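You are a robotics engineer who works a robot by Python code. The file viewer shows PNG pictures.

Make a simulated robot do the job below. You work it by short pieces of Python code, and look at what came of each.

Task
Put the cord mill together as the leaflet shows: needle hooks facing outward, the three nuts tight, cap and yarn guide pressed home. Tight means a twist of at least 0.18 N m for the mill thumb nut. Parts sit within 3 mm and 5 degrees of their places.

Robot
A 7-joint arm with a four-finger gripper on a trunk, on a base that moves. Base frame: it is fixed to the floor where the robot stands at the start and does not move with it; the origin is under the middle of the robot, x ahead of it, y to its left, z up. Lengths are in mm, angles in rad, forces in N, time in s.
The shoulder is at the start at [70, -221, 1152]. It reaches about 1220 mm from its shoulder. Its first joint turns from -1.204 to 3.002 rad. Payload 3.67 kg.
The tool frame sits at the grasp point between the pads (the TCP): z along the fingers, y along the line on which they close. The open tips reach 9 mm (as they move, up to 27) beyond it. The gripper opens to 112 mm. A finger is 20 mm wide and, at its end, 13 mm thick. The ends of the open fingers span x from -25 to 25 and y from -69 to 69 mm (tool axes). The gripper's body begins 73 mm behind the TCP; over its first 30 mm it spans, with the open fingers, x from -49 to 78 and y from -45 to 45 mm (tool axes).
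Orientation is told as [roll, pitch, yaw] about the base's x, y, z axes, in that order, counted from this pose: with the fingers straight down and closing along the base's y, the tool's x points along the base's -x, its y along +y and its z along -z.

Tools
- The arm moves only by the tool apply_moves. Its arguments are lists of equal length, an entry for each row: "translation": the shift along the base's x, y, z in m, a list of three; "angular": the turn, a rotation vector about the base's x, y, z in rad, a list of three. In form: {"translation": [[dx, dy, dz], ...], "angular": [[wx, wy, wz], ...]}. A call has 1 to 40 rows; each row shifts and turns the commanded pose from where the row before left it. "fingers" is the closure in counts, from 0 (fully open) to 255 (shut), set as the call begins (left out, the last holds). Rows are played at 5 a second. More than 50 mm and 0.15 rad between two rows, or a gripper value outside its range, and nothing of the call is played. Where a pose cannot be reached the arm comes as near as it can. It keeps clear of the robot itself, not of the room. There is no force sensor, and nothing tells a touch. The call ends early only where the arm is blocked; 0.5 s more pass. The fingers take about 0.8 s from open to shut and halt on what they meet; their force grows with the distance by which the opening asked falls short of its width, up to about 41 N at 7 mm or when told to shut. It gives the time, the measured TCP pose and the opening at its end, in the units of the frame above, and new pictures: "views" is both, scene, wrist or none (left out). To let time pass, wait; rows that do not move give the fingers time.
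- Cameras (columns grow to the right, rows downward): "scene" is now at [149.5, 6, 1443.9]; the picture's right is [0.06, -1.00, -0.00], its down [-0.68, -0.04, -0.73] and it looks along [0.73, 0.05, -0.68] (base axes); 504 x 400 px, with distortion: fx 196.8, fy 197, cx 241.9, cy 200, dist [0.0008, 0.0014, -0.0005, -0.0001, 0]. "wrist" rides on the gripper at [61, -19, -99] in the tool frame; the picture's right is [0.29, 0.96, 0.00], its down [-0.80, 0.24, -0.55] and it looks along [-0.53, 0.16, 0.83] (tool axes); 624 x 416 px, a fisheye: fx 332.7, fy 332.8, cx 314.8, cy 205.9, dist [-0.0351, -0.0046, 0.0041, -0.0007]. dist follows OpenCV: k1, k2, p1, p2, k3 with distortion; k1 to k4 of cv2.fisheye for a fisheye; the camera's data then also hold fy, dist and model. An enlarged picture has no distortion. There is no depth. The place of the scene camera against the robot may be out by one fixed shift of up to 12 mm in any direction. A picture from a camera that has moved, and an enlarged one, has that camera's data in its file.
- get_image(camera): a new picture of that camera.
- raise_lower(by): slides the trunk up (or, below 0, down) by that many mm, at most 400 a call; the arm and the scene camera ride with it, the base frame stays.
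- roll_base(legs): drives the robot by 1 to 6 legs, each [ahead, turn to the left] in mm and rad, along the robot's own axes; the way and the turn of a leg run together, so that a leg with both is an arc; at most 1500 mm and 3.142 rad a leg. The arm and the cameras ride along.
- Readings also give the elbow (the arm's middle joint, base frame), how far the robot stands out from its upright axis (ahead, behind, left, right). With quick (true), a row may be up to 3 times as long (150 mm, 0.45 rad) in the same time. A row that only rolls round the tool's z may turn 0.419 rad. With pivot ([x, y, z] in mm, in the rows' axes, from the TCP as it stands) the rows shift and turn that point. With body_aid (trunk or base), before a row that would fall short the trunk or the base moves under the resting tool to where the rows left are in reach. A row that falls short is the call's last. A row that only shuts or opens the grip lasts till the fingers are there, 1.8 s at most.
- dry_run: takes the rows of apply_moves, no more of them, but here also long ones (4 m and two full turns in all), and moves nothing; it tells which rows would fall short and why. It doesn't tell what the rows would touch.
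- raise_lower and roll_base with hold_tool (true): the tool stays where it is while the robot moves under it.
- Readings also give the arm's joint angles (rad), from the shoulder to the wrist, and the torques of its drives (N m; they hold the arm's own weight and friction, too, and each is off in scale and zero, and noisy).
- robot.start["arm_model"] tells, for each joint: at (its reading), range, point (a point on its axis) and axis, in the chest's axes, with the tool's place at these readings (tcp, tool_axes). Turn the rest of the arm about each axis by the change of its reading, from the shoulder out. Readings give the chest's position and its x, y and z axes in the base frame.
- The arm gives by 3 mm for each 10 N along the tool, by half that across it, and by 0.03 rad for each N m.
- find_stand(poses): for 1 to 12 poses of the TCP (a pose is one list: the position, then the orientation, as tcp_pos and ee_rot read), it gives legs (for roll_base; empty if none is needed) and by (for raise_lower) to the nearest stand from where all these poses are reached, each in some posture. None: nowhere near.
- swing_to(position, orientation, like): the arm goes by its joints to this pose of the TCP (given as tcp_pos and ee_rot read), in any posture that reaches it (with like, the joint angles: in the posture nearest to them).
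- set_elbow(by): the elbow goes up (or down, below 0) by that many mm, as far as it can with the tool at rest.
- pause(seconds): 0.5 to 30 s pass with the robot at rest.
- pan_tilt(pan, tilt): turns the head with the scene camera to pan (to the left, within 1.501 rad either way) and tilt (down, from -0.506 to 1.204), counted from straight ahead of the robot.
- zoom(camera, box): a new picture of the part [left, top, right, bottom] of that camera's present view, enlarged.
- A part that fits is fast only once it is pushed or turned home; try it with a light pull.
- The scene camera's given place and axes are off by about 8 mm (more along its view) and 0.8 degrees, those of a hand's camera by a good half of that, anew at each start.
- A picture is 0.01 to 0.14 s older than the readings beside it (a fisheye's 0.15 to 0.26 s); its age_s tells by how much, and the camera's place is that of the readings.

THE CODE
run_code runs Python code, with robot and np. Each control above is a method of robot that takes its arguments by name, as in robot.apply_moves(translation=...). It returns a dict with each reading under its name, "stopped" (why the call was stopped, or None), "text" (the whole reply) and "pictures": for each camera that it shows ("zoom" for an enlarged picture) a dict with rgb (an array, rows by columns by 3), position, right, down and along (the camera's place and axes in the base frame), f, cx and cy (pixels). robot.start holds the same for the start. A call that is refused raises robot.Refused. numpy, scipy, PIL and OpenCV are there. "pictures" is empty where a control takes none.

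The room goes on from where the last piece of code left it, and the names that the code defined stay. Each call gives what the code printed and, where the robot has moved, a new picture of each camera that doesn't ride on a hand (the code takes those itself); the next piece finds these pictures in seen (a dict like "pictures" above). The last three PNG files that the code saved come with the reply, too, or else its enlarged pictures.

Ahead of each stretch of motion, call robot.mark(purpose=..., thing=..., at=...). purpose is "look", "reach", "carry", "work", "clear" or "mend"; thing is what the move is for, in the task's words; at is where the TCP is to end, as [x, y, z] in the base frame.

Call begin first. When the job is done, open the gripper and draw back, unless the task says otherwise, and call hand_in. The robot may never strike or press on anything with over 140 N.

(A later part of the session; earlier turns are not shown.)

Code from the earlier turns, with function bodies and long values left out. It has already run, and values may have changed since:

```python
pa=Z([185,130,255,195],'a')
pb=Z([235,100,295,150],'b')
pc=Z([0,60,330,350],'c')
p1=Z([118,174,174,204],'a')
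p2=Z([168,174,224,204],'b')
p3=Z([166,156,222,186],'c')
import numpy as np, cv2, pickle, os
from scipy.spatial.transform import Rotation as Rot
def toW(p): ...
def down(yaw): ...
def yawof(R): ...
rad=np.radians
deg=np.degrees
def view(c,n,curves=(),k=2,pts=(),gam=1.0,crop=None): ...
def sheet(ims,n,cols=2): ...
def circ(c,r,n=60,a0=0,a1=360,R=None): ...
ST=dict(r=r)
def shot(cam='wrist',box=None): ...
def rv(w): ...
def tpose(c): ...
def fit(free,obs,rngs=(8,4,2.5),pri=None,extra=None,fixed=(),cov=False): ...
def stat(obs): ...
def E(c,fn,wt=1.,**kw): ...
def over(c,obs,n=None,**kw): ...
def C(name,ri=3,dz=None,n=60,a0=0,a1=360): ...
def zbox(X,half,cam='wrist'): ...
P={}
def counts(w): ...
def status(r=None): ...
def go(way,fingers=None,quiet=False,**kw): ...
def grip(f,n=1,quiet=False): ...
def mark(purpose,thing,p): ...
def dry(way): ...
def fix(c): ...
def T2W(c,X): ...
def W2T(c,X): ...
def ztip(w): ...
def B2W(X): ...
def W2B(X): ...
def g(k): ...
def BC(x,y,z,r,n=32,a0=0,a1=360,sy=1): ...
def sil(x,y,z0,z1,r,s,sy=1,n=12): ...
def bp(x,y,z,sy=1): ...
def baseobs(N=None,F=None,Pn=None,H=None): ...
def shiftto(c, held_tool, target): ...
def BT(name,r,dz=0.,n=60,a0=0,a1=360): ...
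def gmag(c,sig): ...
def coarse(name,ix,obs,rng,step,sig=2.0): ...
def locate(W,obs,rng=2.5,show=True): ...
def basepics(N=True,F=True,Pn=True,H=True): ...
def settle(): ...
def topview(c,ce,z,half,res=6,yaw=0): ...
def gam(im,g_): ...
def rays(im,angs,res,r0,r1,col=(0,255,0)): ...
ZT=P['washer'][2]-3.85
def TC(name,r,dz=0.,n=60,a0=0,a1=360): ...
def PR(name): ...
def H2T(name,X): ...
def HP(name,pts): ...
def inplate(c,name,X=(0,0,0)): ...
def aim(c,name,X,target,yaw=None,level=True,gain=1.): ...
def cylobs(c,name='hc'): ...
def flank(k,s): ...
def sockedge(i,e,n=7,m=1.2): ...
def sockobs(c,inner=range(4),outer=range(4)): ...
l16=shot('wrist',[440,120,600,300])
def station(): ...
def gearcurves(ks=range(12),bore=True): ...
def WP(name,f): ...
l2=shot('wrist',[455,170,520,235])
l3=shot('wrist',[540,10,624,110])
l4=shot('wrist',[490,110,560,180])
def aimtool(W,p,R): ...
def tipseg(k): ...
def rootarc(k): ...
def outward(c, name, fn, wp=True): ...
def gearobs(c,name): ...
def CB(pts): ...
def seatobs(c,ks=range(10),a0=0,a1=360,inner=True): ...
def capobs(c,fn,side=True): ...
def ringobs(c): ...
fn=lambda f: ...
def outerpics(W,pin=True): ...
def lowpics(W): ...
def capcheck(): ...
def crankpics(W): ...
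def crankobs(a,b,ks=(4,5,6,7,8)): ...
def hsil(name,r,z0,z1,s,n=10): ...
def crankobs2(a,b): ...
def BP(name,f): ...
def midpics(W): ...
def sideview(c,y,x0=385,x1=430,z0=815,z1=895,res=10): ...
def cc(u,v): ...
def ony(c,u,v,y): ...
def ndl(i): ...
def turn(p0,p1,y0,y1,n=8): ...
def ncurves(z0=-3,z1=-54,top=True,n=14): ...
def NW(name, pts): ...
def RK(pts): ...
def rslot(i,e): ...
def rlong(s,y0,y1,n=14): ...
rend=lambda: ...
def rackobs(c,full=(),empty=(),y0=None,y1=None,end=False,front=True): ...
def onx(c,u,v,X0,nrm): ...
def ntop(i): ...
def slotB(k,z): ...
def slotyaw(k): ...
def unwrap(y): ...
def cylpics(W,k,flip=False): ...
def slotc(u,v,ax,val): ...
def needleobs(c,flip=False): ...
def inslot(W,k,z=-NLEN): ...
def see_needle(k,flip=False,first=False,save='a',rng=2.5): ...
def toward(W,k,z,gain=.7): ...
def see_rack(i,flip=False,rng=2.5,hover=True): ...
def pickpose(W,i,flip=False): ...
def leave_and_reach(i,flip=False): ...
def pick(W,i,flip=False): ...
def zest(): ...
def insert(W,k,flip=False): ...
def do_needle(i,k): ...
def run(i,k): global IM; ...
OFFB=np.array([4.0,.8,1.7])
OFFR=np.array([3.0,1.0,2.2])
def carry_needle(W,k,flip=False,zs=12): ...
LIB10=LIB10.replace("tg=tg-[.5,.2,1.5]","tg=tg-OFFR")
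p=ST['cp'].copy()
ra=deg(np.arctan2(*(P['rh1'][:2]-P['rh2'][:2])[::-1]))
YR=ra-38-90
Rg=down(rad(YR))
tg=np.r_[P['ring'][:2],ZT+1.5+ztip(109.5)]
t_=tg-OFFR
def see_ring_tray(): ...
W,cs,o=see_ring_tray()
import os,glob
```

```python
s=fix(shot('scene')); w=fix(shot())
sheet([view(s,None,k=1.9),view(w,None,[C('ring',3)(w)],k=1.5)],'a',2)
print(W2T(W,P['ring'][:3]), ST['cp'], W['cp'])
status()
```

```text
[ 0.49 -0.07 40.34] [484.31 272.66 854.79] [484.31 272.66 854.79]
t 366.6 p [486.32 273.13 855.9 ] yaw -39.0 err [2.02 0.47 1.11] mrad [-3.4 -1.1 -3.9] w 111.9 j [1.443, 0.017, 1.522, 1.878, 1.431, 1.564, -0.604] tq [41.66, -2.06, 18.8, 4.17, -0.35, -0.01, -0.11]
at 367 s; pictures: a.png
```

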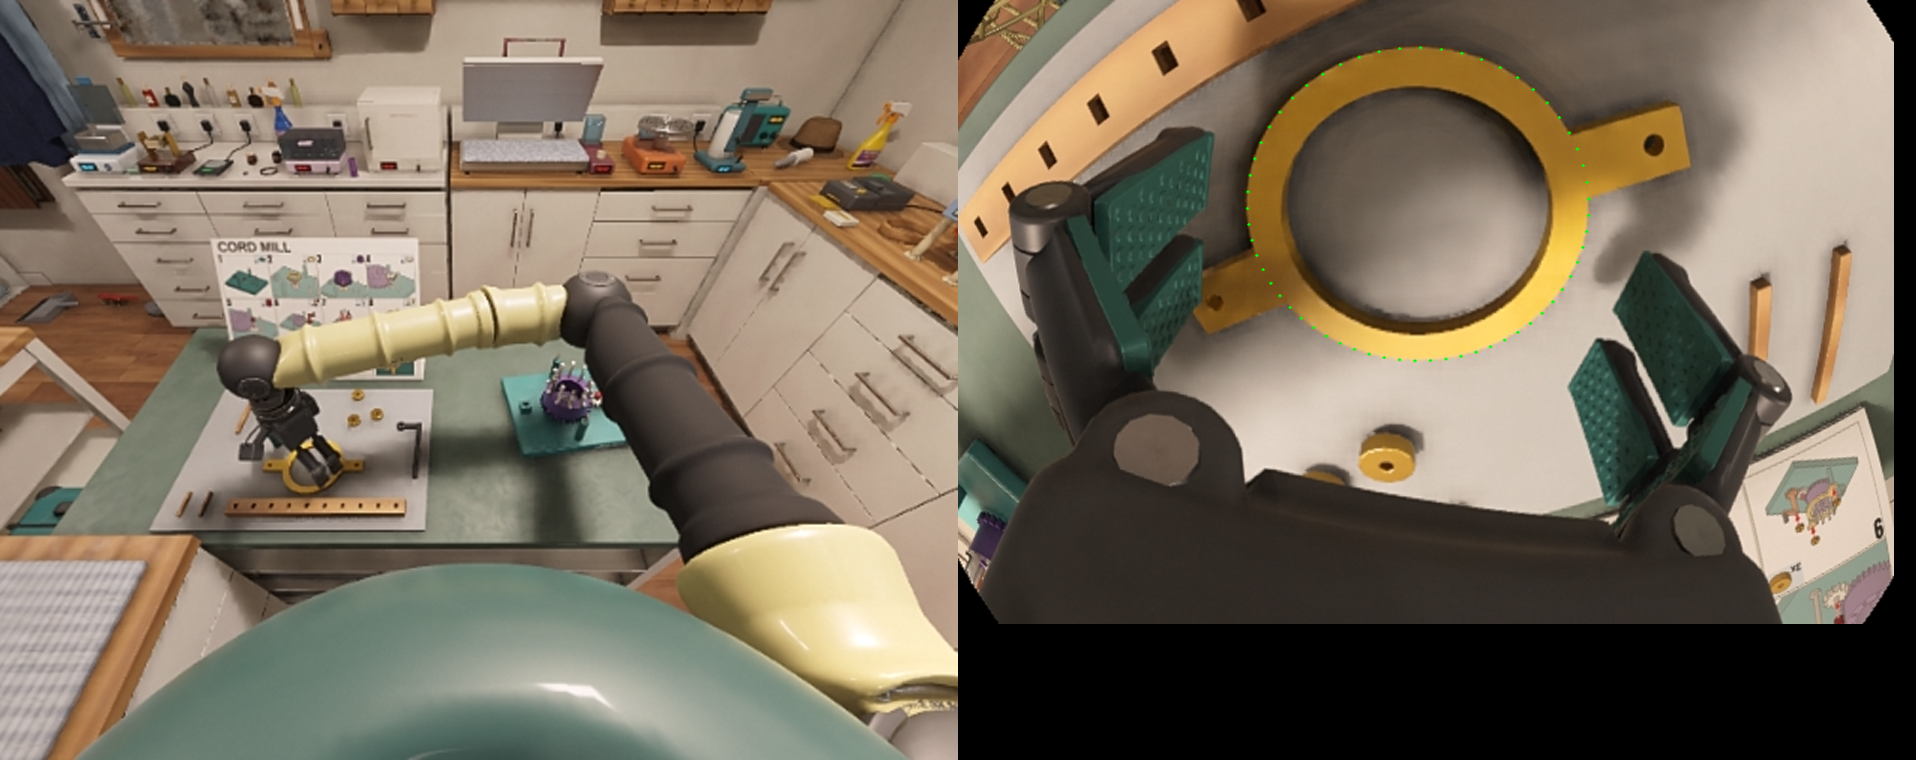

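```python
mark('reach','ring',tg)
ph,Rh=aimtool(W,tg,down(rad(YR)))
print(ph,Rot.from_matrix(Rh@ST['cR'].T).as_rotvec()*1e3)
go([(ph+[0,0,7.0],Rh,40)]);settle()
W,cs,o=see_ring_tray()
sheet([over(c,o,None,k=1) for c in cs],'a',3)
```

```text
[483.98 272.82 819.6 ] [2.41 2.42 3.09]
t 368.3 p [486.96 273.17 827.5 ] yaw -39.0 err [2.97 0.35 0.9 ] mrad [-5.8 -3.5 -7. ] w 111.9 j [1.41, 0.017, 1.492, 1.866, 1.391, 1.543, -0.611] tq [42.44, -1.57, 19.91, 5.49, -0.17, 0.02, -0.01] 
loc n368.8 vis-cmd [3.33 0.71 1.27] [-4.85 -4.52 -6.34] pts 176 res 0.08 max 0.09
loc n368.8 vis-cmd [3.33 0.7  1.18] [-4.84 -4.88 -5.95] pts 208 res 0.30 max 0.66
ring in tool [ 0.14  0.11 11.93] [(86, 0.19), (90, 0.12), (17, 0.41), (15, 0.66)]
at 369 s; pictures: scene, a.png
```

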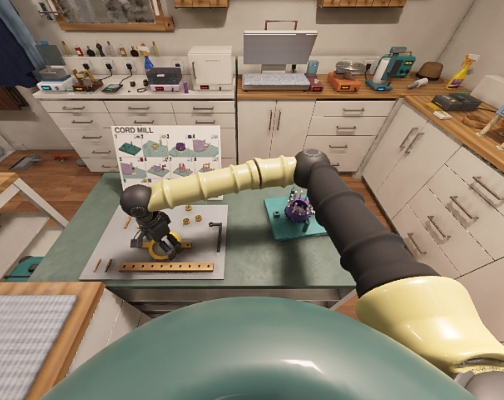

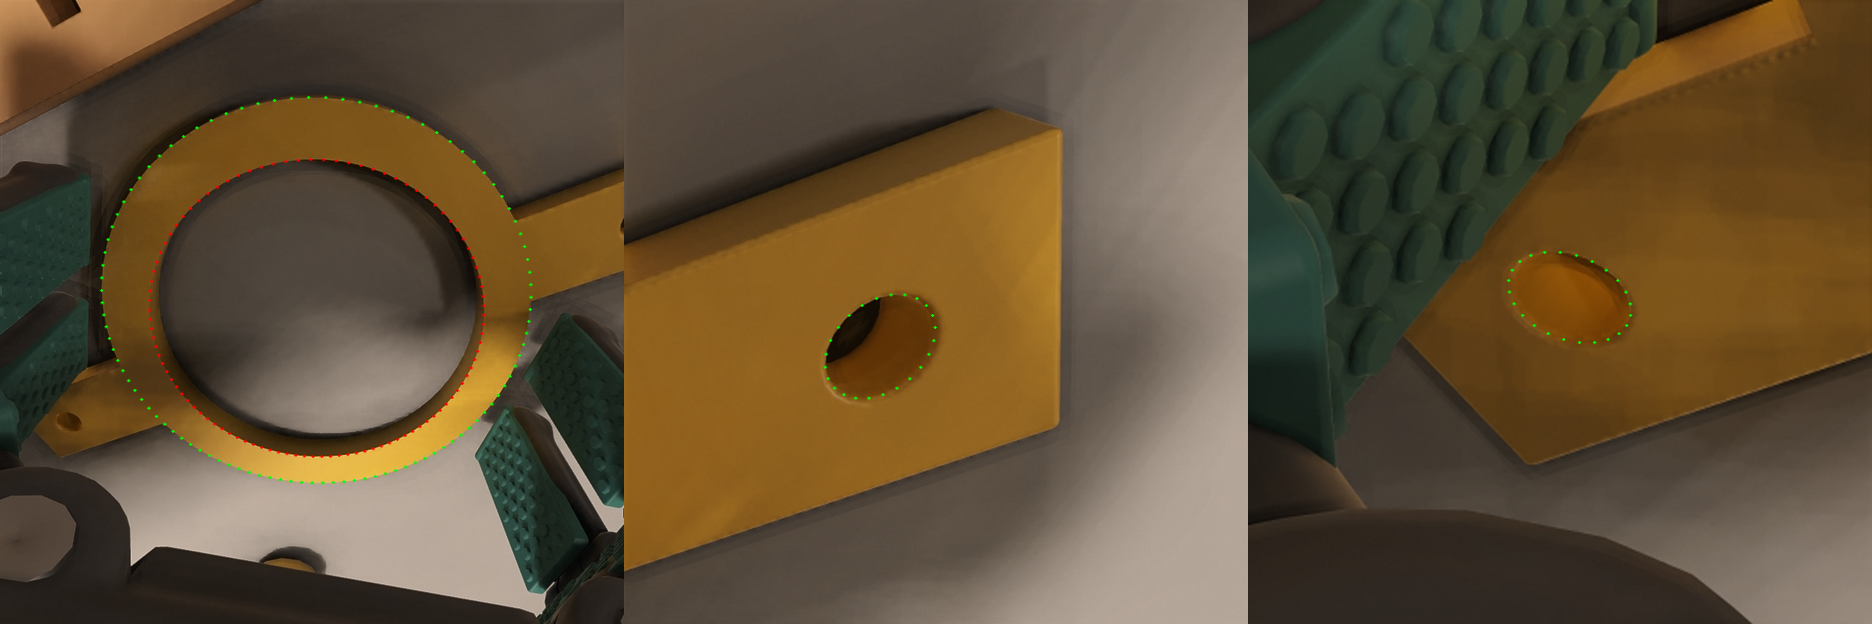

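```python
ph,Rh=aimtool(W,tg,down(rad(YR)))
Rh=rv(.7*Rot.from_matrix(Rh@W['cR'].T).as_rotvec())@W['cR']
print(ph-ST['cp'])
go([(ph,Rh,20)],acc=1); grip(255,n=2); settle()
W,cs,o=see_ring_tray()
sheet([over(c,o,None,k=1) for c in cs],'a',3)
```

```text
[-0.01  0.14 -6.78]
t 369.8 p [486.95 272.75 821.  ] yaw -38.6 err [ 2.97 -0.21  1.19] mrad [-1.6 -1.  -2. ] w 111.9 j [1.401, 0.021, 1.485, 1.862, 1.386, 1.531, -0.62] tq [40.74, -1.91, 20.74, 4.06, -0.4, 0.21, 0.06] 
t 370.7 p [487.25 273.5  821.5 ] yaw -38.6 err [3.28 0.54 1.69] mrad [-1.6 -1.  -2. ] w 108.8 j [1.403, 0.021, 1.487, 1.862, 1.388, 1.532, -0.62] tq [38.8, -2.97, 21.41, 4.07, -0.09, 0.18, -0.01] 
loc n371.2 vis-cmd [3.52 0.7  1.76] [-1.    0.11 -1.76] pts 178 res 0.08 max 0.08
loc n371.2 vis-cmd [3.53 0.68 1.73] [-0.59 -0.04 -2.6 ] pts 209 res 0.37 max 0.66
ring in tool [ 0.14 -0.11  5.69] [(85, 0.1), (93, 0.07), (18, 0.66), (13, 0.64)]
at 371 s; pictures: scene, a.png
```

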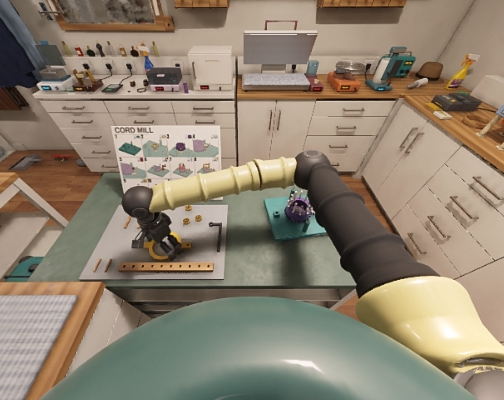

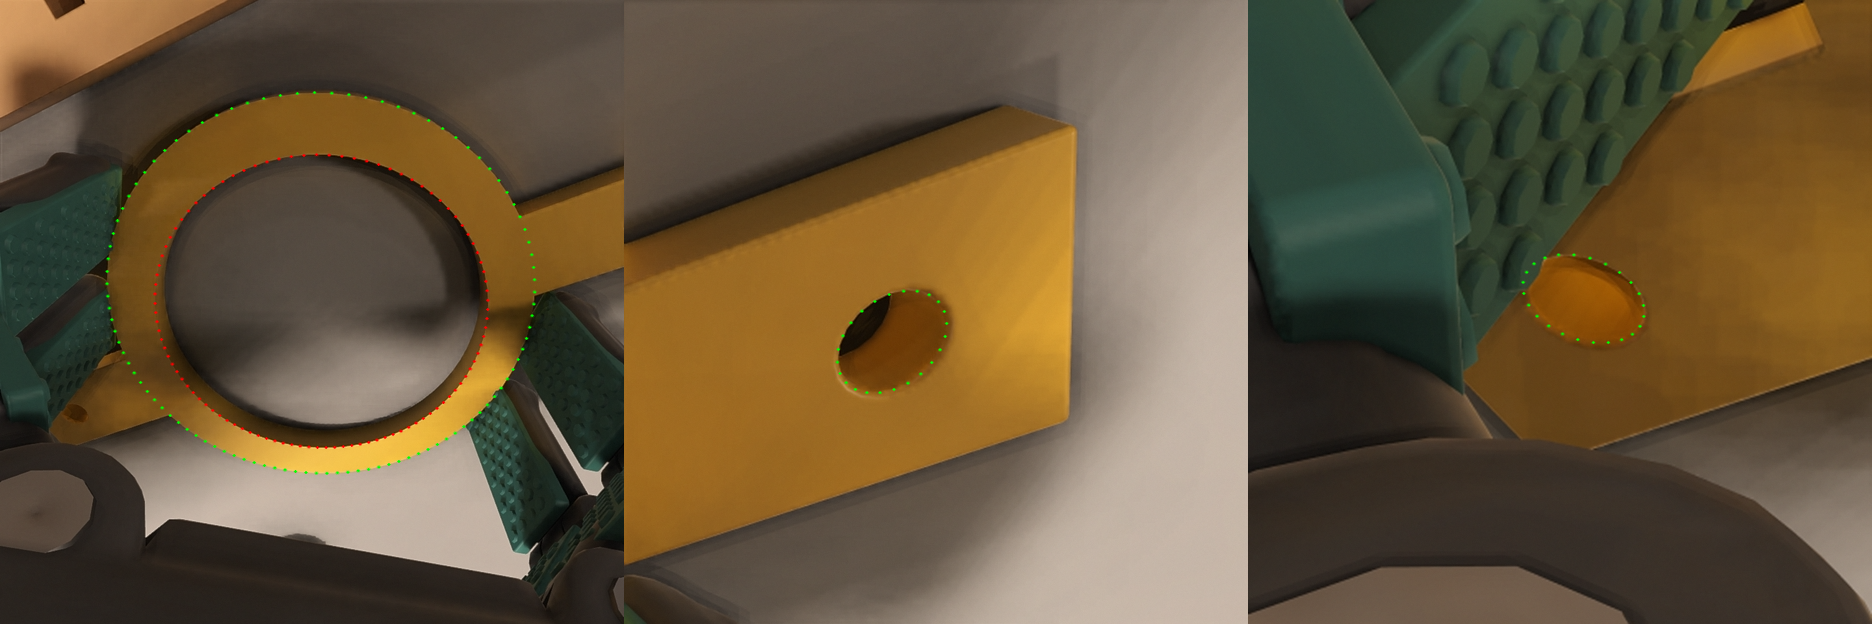

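```python
P['hg']=np.r_[W2T(W,P['ring'][:3]),0,0,89.25-deg(yawof(tpose(W)[1]))]
P['rgd']=np.array([54.95,43.28,79.9,3.72])
def ringhand(c,h1=None,h2=None,outer=True):
    o=[E(c,HP('hg',lambda:circ([0,0,0],P['rgd'][1],100)),w=(.5,.5,-.3))]
    if outer: o+=[E(c,HP('hg',lambda:circ([0,0,0],P['rgd'][0],30,15,105)),w=(.5,.5,-.3)),E(c,HP('hg',lambda:circ([0,0,0],P['rgd'][0],20,195,285)),w=(.5,.5,-.3))]
    if h1 is not None: o.append(E(h1,HP('hg',lambda:circ([P['rgd'][2],0,0],P['rgd'][3],24)),thr=2,near=.5))
    if h2 is not None: o.append(E(h2,HP('hg',lambda:circ([-P['rgd'][2],0,0],P['rgd'][3],24)),thr=2,near=.5))
    return o
print(P['hg'])
o=ringhand(cs[0],cs[1],cs[2])
print(fit(['hg',('rgd',[2,3])],o,(5,3,2),cov=True))
sheet([over(c,o,None,k=1) for c in cs],'a',3)
print(sorted(glob.glob('*.png')))
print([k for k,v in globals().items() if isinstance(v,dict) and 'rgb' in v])
```

```text
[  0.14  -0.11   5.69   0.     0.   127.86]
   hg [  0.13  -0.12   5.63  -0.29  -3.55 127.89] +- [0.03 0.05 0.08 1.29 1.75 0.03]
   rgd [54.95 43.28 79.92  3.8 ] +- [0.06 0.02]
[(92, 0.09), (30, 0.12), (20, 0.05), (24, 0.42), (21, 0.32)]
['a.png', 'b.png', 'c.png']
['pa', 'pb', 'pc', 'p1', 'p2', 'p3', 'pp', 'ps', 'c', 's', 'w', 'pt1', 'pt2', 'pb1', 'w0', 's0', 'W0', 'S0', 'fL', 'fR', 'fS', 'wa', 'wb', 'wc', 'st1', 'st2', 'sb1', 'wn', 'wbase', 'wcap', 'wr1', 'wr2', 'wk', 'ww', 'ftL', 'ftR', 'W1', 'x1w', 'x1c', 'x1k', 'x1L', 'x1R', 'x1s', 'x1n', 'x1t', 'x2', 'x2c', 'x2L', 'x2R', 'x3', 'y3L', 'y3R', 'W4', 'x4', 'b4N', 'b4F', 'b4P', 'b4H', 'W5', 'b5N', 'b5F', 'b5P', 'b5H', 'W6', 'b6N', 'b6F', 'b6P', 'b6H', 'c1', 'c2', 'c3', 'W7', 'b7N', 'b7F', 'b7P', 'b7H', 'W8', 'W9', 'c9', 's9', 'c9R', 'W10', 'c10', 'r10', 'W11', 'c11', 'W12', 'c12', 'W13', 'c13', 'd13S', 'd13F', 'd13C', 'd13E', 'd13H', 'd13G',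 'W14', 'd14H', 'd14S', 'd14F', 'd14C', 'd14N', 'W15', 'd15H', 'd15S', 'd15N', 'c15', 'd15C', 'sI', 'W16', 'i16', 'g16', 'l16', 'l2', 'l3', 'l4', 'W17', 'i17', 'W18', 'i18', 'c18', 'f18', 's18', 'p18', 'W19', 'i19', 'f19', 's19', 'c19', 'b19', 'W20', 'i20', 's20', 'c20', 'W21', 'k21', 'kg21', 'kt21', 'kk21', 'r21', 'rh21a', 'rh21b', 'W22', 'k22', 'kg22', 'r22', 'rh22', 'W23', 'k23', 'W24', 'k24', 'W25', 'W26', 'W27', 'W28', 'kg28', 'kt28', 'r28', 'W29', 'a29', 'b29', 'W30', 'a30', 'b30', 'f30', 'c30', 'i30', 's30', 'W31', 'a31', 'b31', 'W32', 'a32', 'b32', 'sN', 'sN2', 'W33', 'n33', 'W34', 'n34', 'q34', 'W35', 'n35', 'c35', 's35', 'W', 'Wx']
at 371 s; pictures: a.png
```

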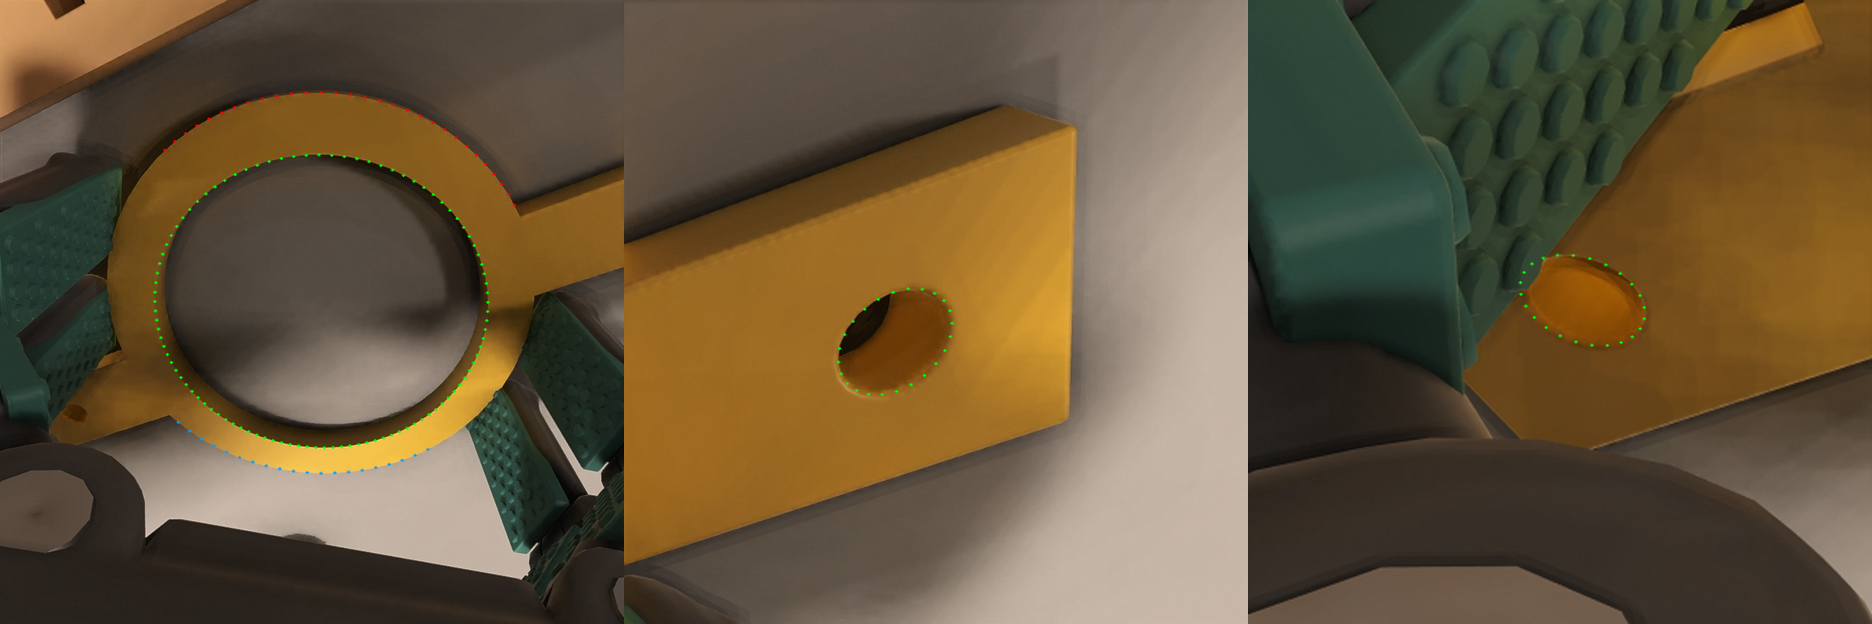

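```python
for n in ['l16','l2','l3','l4','pa','pb','pc','p1','p2','p3']:
    print(n,globals()[n]['rgb'].shape,globals()[n].get('cam'))
sheet([view(c,None,k=1) for c in (l16,l2,l3,l4)],'a',2)
sheet([view(c,None,k=1) for c in (pa,pb,pc,p1,p2,p3)],'b',3)
```

```text
l16 (624, 624, 3) wrist
l2 (624, 624, 3) wrist
l3 (624, 624, 3) wrist
l4 (624, 624, 3) wrist
pa (396, 504, 3) None
pb (396, 504, 3) None
pc (396, 504, 3) None
p1 (396, 504, 3) None
p2 (396, 504, 3) None
p3 (396, 504, 3) None
at 371 s; pictures: a.png, b.png
```

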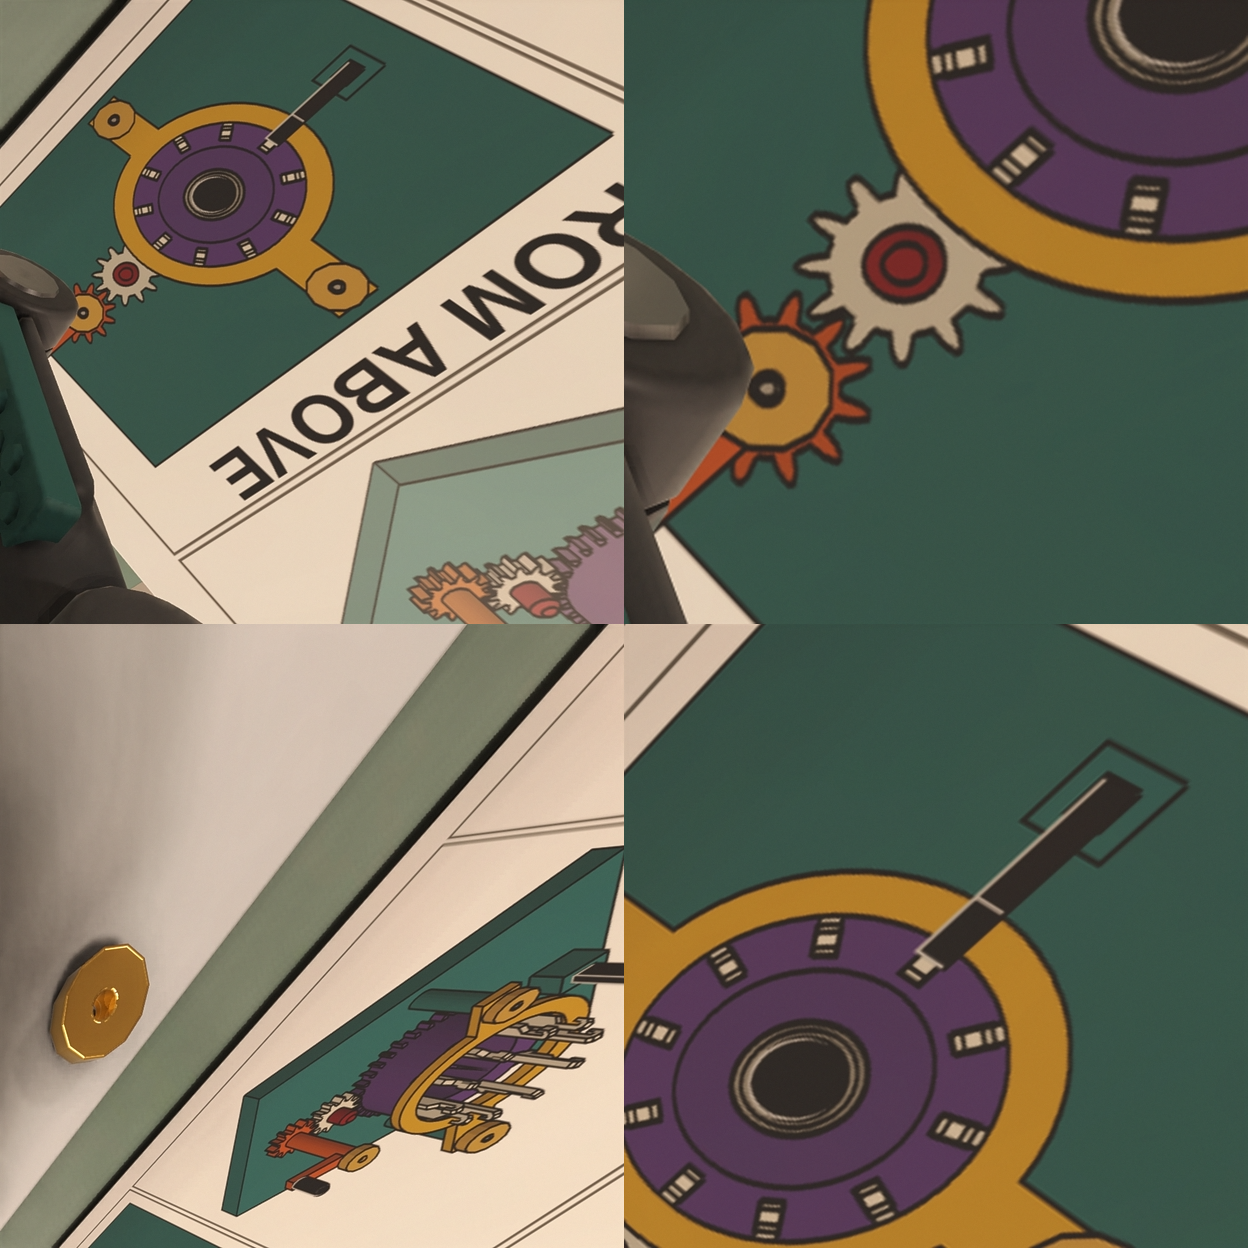

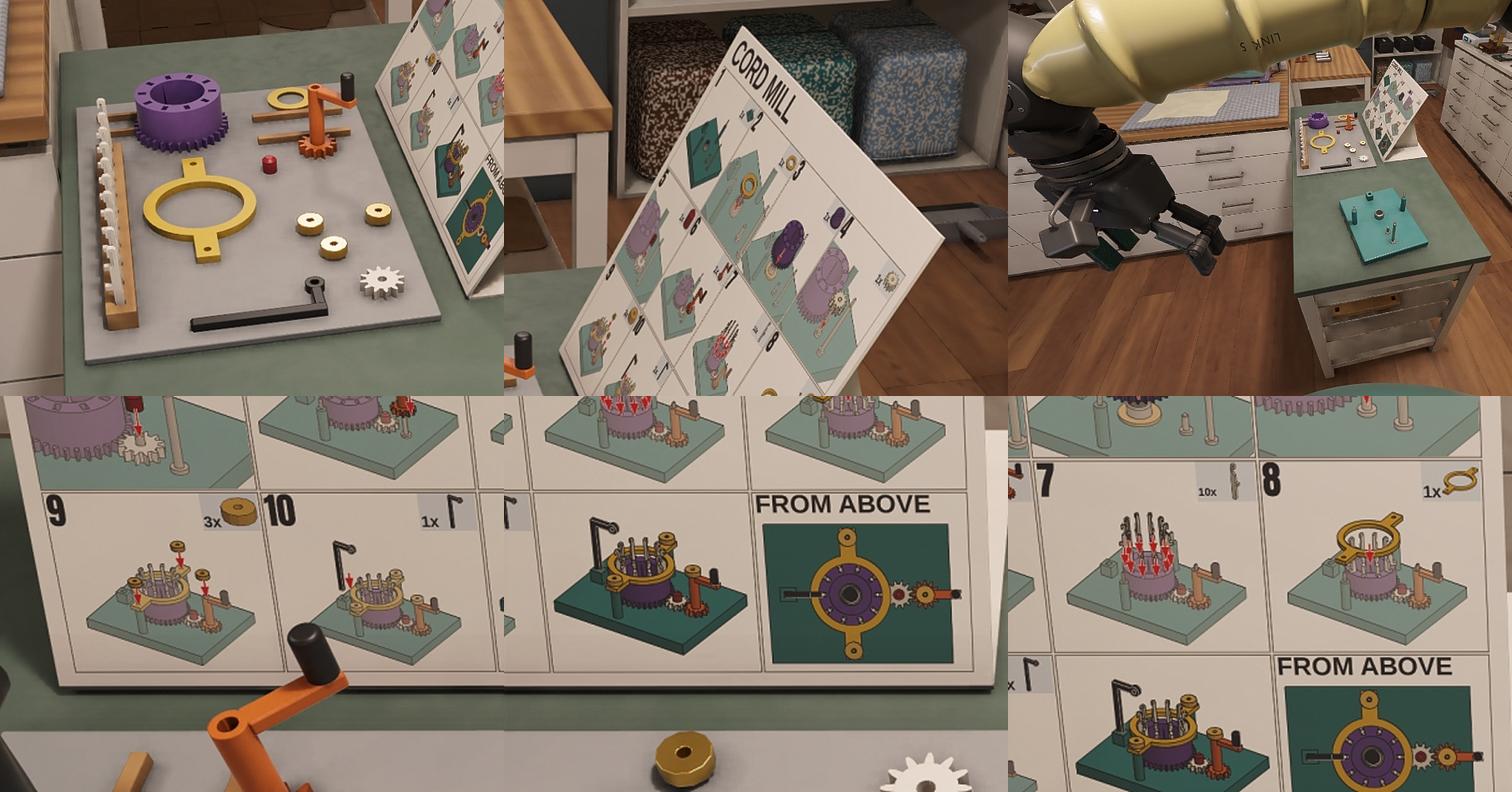

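```python
YB=P['B'][3]+90-P['hg'][5]; print(YB)
Rg=down(rad(YB)); OFFB_=np.array([3.7,1.7,1.5])
tgB=B2W([0,0,63.6])-Rg@P['hg'][:3]; mark('carry','ring',tgB)
p=ST['cp'].copy(); hov=tgB-OFFB_+[0,0,90.5+7-55.6]
way=[(p+[0,0,25],None,70),(p+[5,-15,90],down(rad(YR-8)),170),(np.array([545,40,975.]),down(rad(YR-40)),200),(hov+[-5,20,42],Rg,200),(hov+[0,0,32],None,100)]
dry([(a[0],a[1] if a[1] is not None else (ST['cR'] if i==0 else Rg)) for i,a in enumerate(way)])
go(way,acc=3)
go([(hov,None,45)]);settle()
W=station(); c=zbox(B2W([0,0,85]),100)
view(c,'a',[HP('hg',circ([0,0,0],43.28,60))(c),BC(0,'py','sz','srt')(c),BC(0,'py','pz','pr')(c),BC(0,'py','pz','pr',sy=-1)(c),CB(circ([0,0,0],28.93))(c)],k=2)
print(inplate(W,'hg',[0,0,-8]))
```

```text
-120.35225428568701
every row is in reach
t 375.7 p [ 612.38 -217.8   966.7 ] yaw -120.4 err [2.53 0.69 1.32] mrad [-0.4  1.4 -0.9] w 108.8 j [1.555, 0.995, 1.693, 2.145, 1.623, 1.667, 0.108] tq [33.93, 1.45, 18.1, 1.12, -0.18, 0.09, 0.05] 
t 377.1 p [ 611.99 -218.1   935.  ] yaw -120.4 err [2.14 0.39 1.62] mrad [-0.4  1.4 -0.9] w 108.8 j [1.524, 0.997, 1.656, 2.149, 1.576, 1.625, 0.106] tq [35.07, 2.84, 18.13, 2.8, -0.07, -0.05, -0.08] 
(array([ 1.53, -1.23, 97.44]), array([-3.01,  3.01]), np.float64(89.96503173676842))
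at 378 s; pictures: scene, a.png
```

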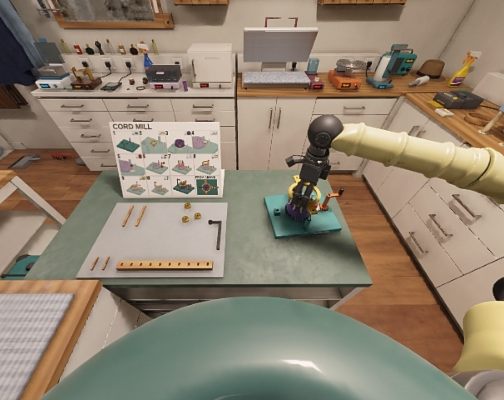

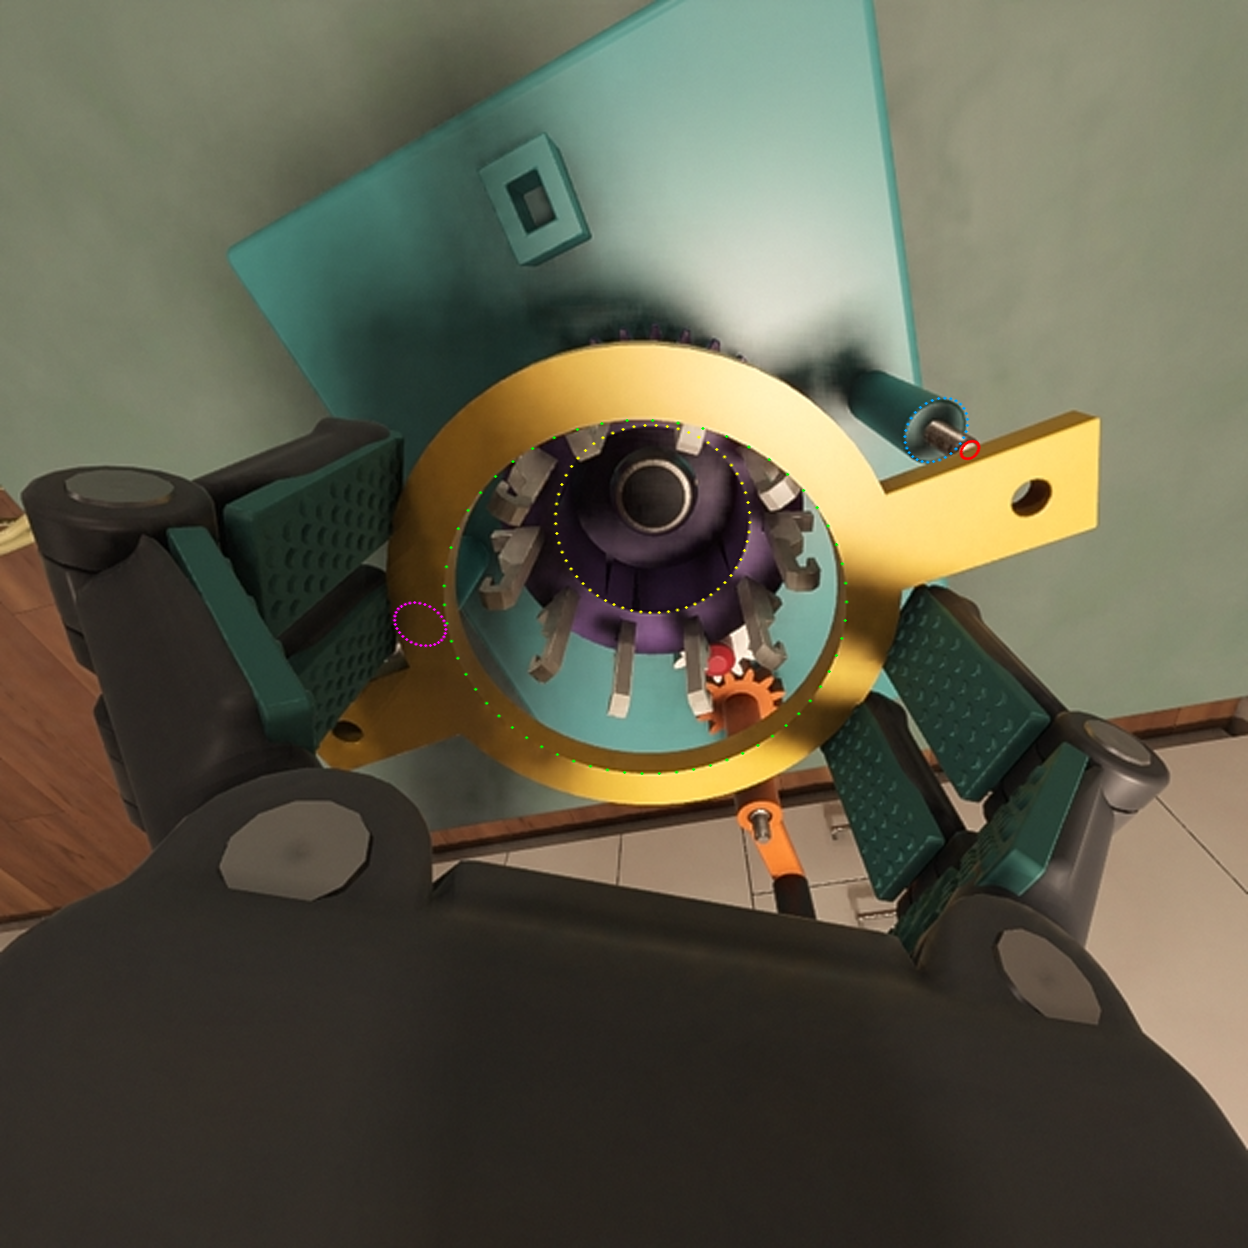

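```python
def see_ring_plate(post=True,hub=True,shaft=True,rng=3):
    W=station(); c=zbox(T2W(W,P['hg'][:3]),64)
    h1=zbox(T2W(W,H2T('hg',[80,0,0])),16); h2=zbox(T2W(W,H2T('hg',[-80,0,0])),16)
    oh=ringhand(c,h1,h2); fit(['hg'],oh,(6,3,2)); print('hg',P['hg'],stat(oh))
    S=zbox(B2W([P['sock'][0],0,22]),22); o=sockobs(S); ims=[c,h1,h2,S]
    if post: F=zbox(B2W([0,80,62]),20); o+=baseobs(F=F); ims.append(F)
    if hub: H=zbox(B2W([0,0,18]),22); o+=[E(H,BC(0,0,'hz','hri'))]; ims.append(H)
    locate(W,o,rng); print(stat(o))
    for X in ([0,0,-8],[79.92,0,-8],[-79.92,0,-8]): print(X,inplate(W,'hg',X))
    sheet([over(x,o+oh,None,k=1) for x in ims],'a',3)
    return W,ims,o,oh
W,ims,o,oh=see_ring_plate()
```

```text
hg [  0.15  -0.13   5.68  -1.52  -5.27 127.82] [(82, 0.11), (28, 0.21), (20, 0.07), (24, 0.37), (21, 0.58)]
loc n377.6 vis-cmd [3.09 0.32 1.22] [ 0.03  1.08 -0.17] pts 97 res 0.44 max 1.34
[(5, 0.84), (4, 1.34), (0, None), (7, 0.48), (1, 0.31), (3, 0.97), (0, None), (5, 0.28), (8, 0.16), (12, 0.54), (20, 0.4), (32, 0.09)]
[0, 0, -8] (array([ 1.31, -0.81, 97.17]), array([-4.92,  3.11]), np.float64(89.91597606750577))
[79.92, 0, -8] (array([ 1.43, 79.1 , 96.92]), array([-4.92,  3.11]), np.float64(89.91597606750577))
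[-79.92, 0, -8] (array([  1.19, -80.73,  97.42]), array([-4.92,  3.11]), np.float64(89.91597606750577))
at 378 s; pictures: a.png
```

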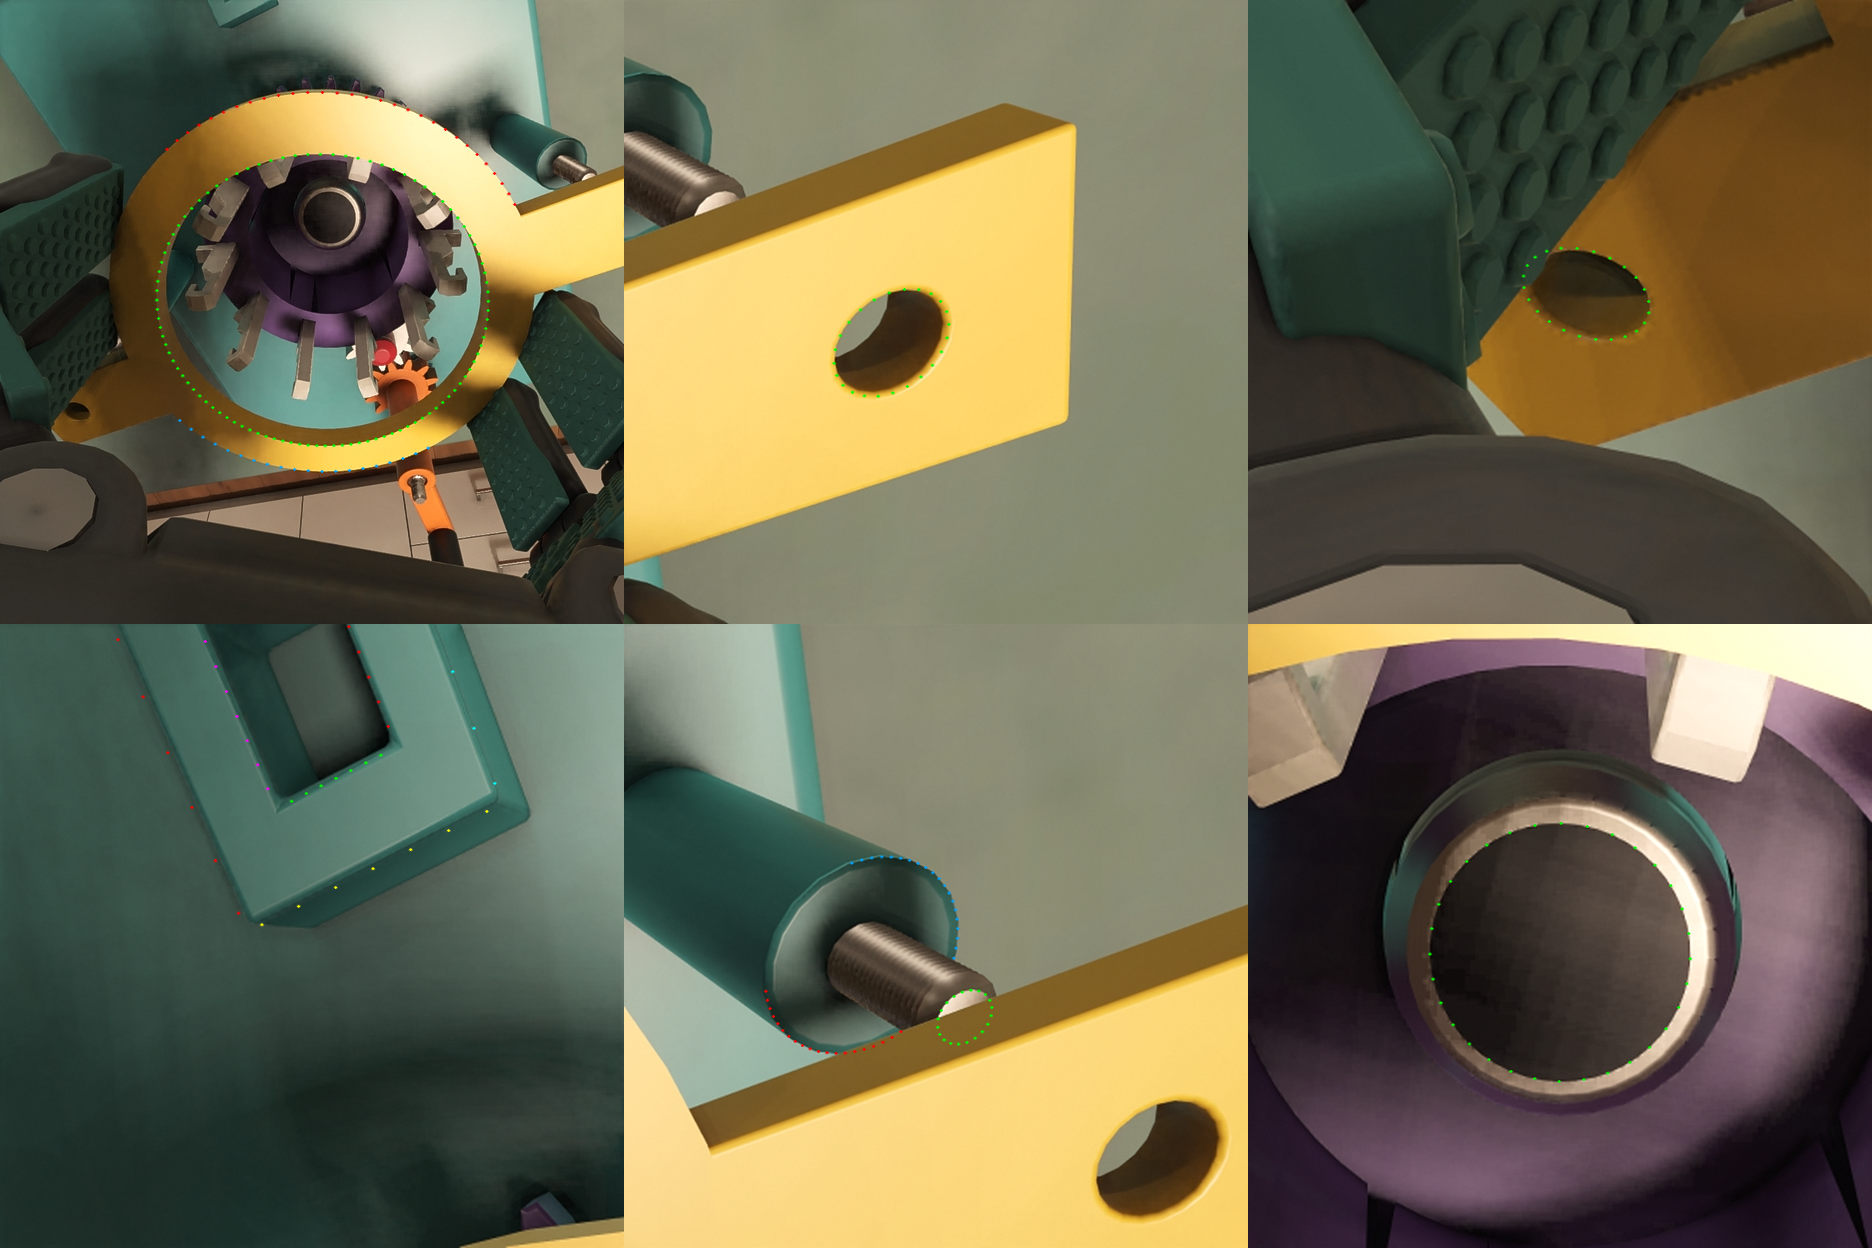

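```python
ph,Rh=aim(W,'hg',[0,0,-8],[0,0,77.8],yaw=90)
print(ph-ST['cp'],Rot.from_matrix(Rh@ST['cR'].T).as_rotvec()*1e3)
go([([ph[0],ph[1],ST['cp'][2]-3.5],Rh,12),(ph,None,22)]);settle()
W,ims,o,oh=see_ring_plate(post=False)
```

```text
[  0.6    1.33 -19.37] [ 5.29 -2.44  1.46]
t 379.5 p [ 611.63 -216.76  915.1 ] yaw -120.4 err [1.18 0.4  1.09] mrad [-6.1  2.9 -2.4] w 108.8 j [1.506, 0.995, 1.635, 2.15, 1.548, 1.599, 0.11] tq [34.61, 1.19, 18.77, 3.19, -0.11, 0.0, -0.05] 
hg [  0.15  -0.12   5.69  -1.07  -5.5  127.79] [(90, 0.12), (30, 0.2), (19, 0.04), (24, 0.5), (20, 0.36)]
loc n380.0 vis-cmd [1.87 0.71 0.57] [-5.83  3.53 -2.07] pts 59 res 0.29 max 1.49
[(7, 0.07), (5, 0.04), (0, None), (5, 1.49), (7, 0.75), (3, 0.18), (0, None), (0, None), (32, 0.41)]
[0, 0, -8] (array([-0.47, -1.2 , 77.13]), array([-5.39,  3.7 ]), np.float64(89.86353497608026))
[79.92, 0, -8] (array([-0.28, 78.72, 76.84]), array([-5.39,  3.7 ]), np.float64(89.86353497608026))
[-79.92, 0, -8] (array([ -0.66, -81.12,  77.43]), array([-5.39,  3.7 ]), np.float64(89.86353497608026))
at 380 s; pictures: scene, a.png
```

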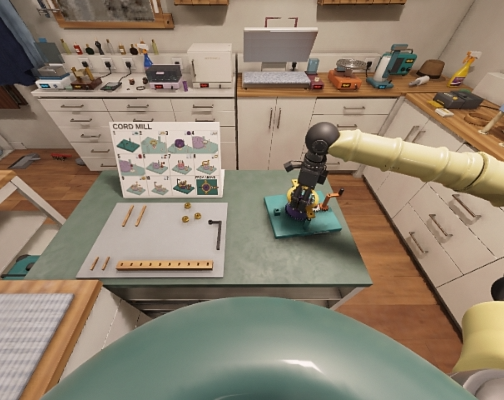

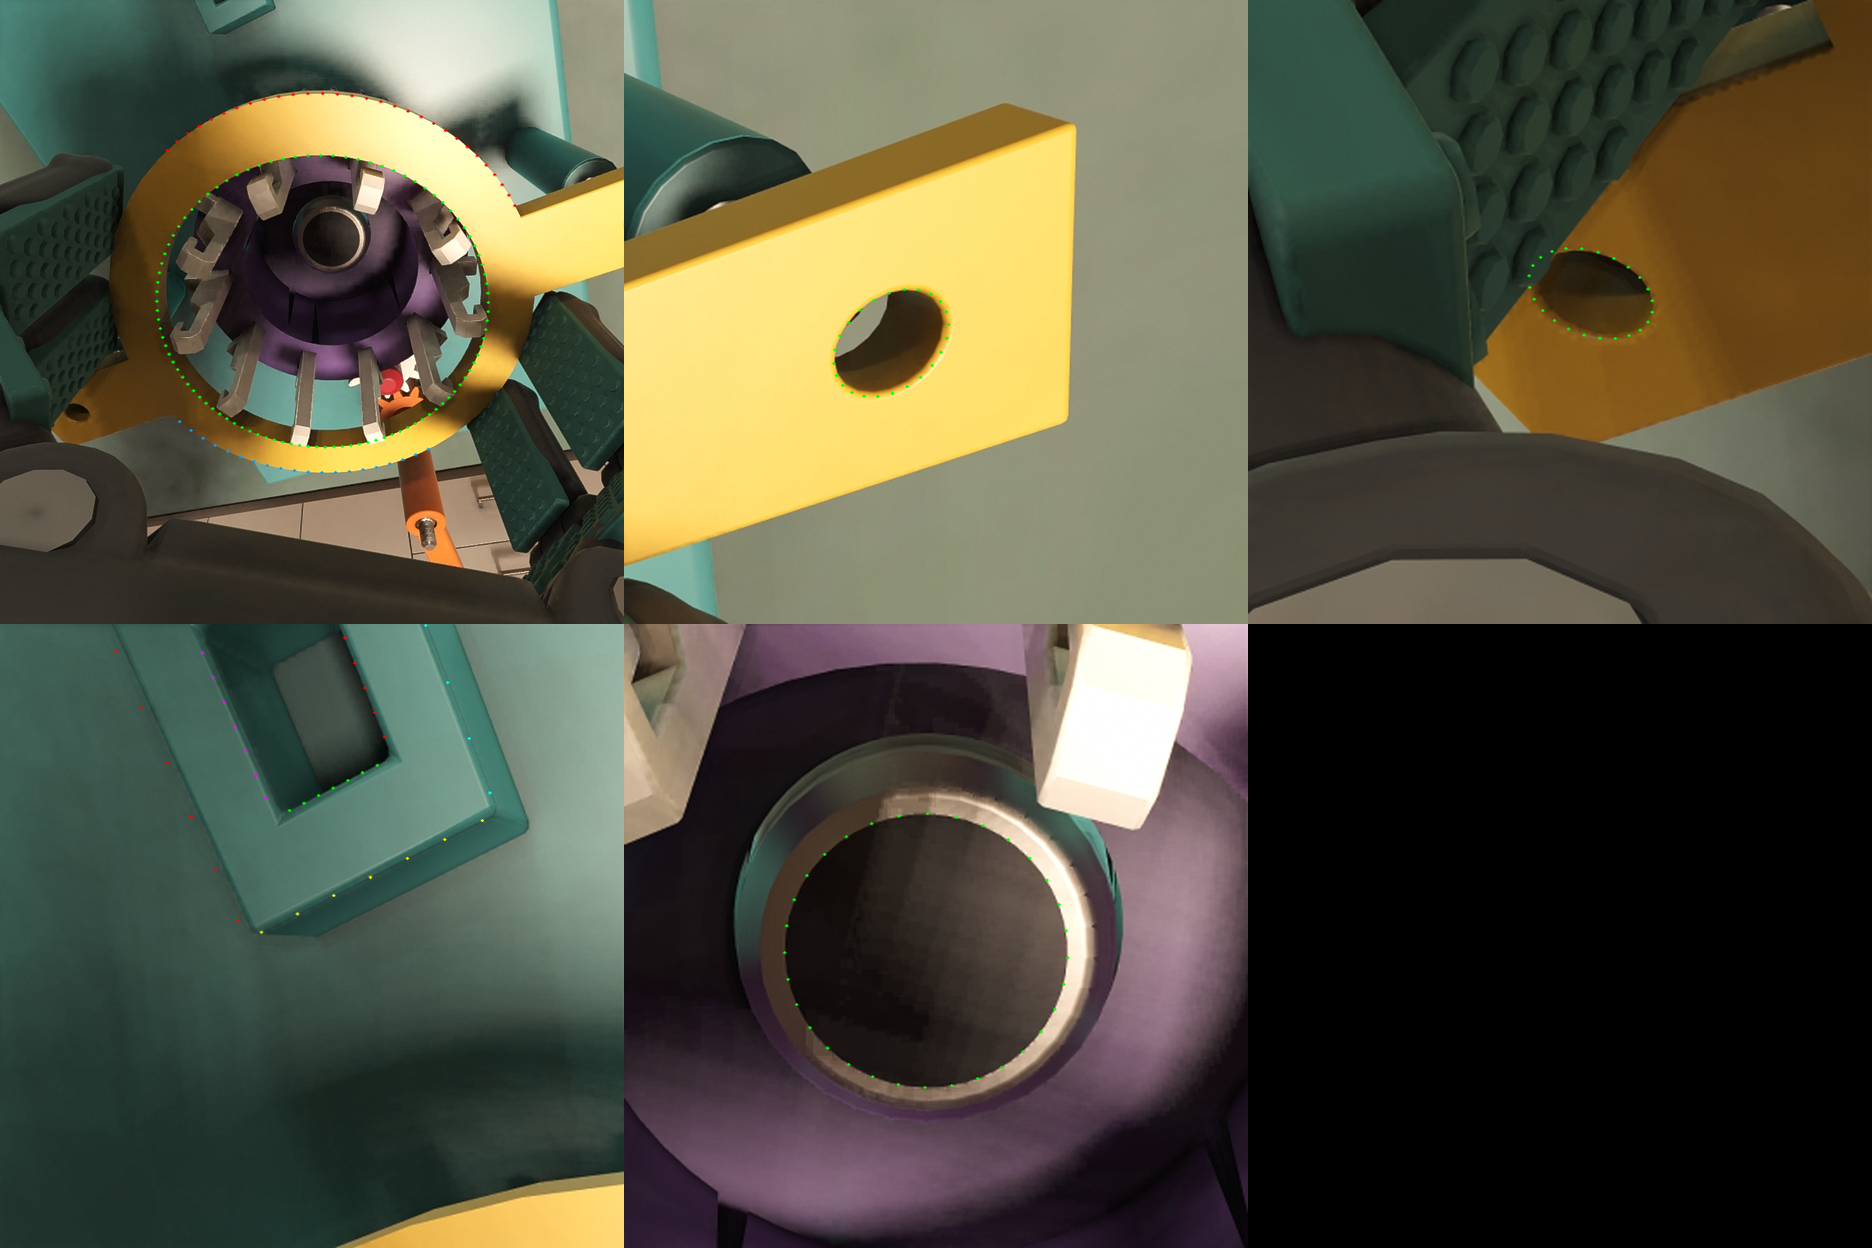

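```python
def ringB(W,ims,o):
    F=zbox(B2W([0,80,35]),28); Pn=zbox(B2W([102,0,80]),18)
    o2=[x for x in o if len(x['fn'](x['c']))>20]+[E(F,sil(0,'py',15,50,'pr',s),thr=3,near=.5) for s in (1,-1)]+[E(Pn,BC('shx',0,'shz',2.0,20),thr=3,near=.5)]+[E(Pn,sil('shx',0,78,85,3.0,s),thr=3,near=.5) for s in (1,-1)]+sockobs(ims[3],outer=())
    locate(W,o2,1.5); print(stat(o2))
    for X in ([0,0,-8],[79.92,0,-8],[-79.92,0,-8]): print(X,inplate(W,'hg',X))
    sheet([over(x,o2,None,k=1) for x in (F,Pn,ims[-1])],'a',3)
ringB(W,ims,o)
```

```text
loc n380.0 vis-cmd [1.96 0.83 0.91] [-5.33  3.98 -1.42] pts 111 res 0.43 max 1.41
[(32, 0.24), (9, 0.59), (12, 0.08), (19, 0.31), (12, 0.43), (12, 1.41), (3, 1.16), (5, 0.37), (0, None), (7, 1.13)]
[0, 0, -8] (array([-0.59, -1.1 , 77.48]), array([-4.83,  4.07]), np.float64(89.90081613125223))
[79.92, 0, -8] (array([-0.45, 78.82, 77.15]), array([-4.83,  4.07]), np.float64(89.90081613125223))
[-79.92, 0, -8] (array([ -0.73, -81.02,  77.8 ]), array([-4.83,  4.07]), np.float64(89.90081613125223))
at 380 s; pictures: a.png
```

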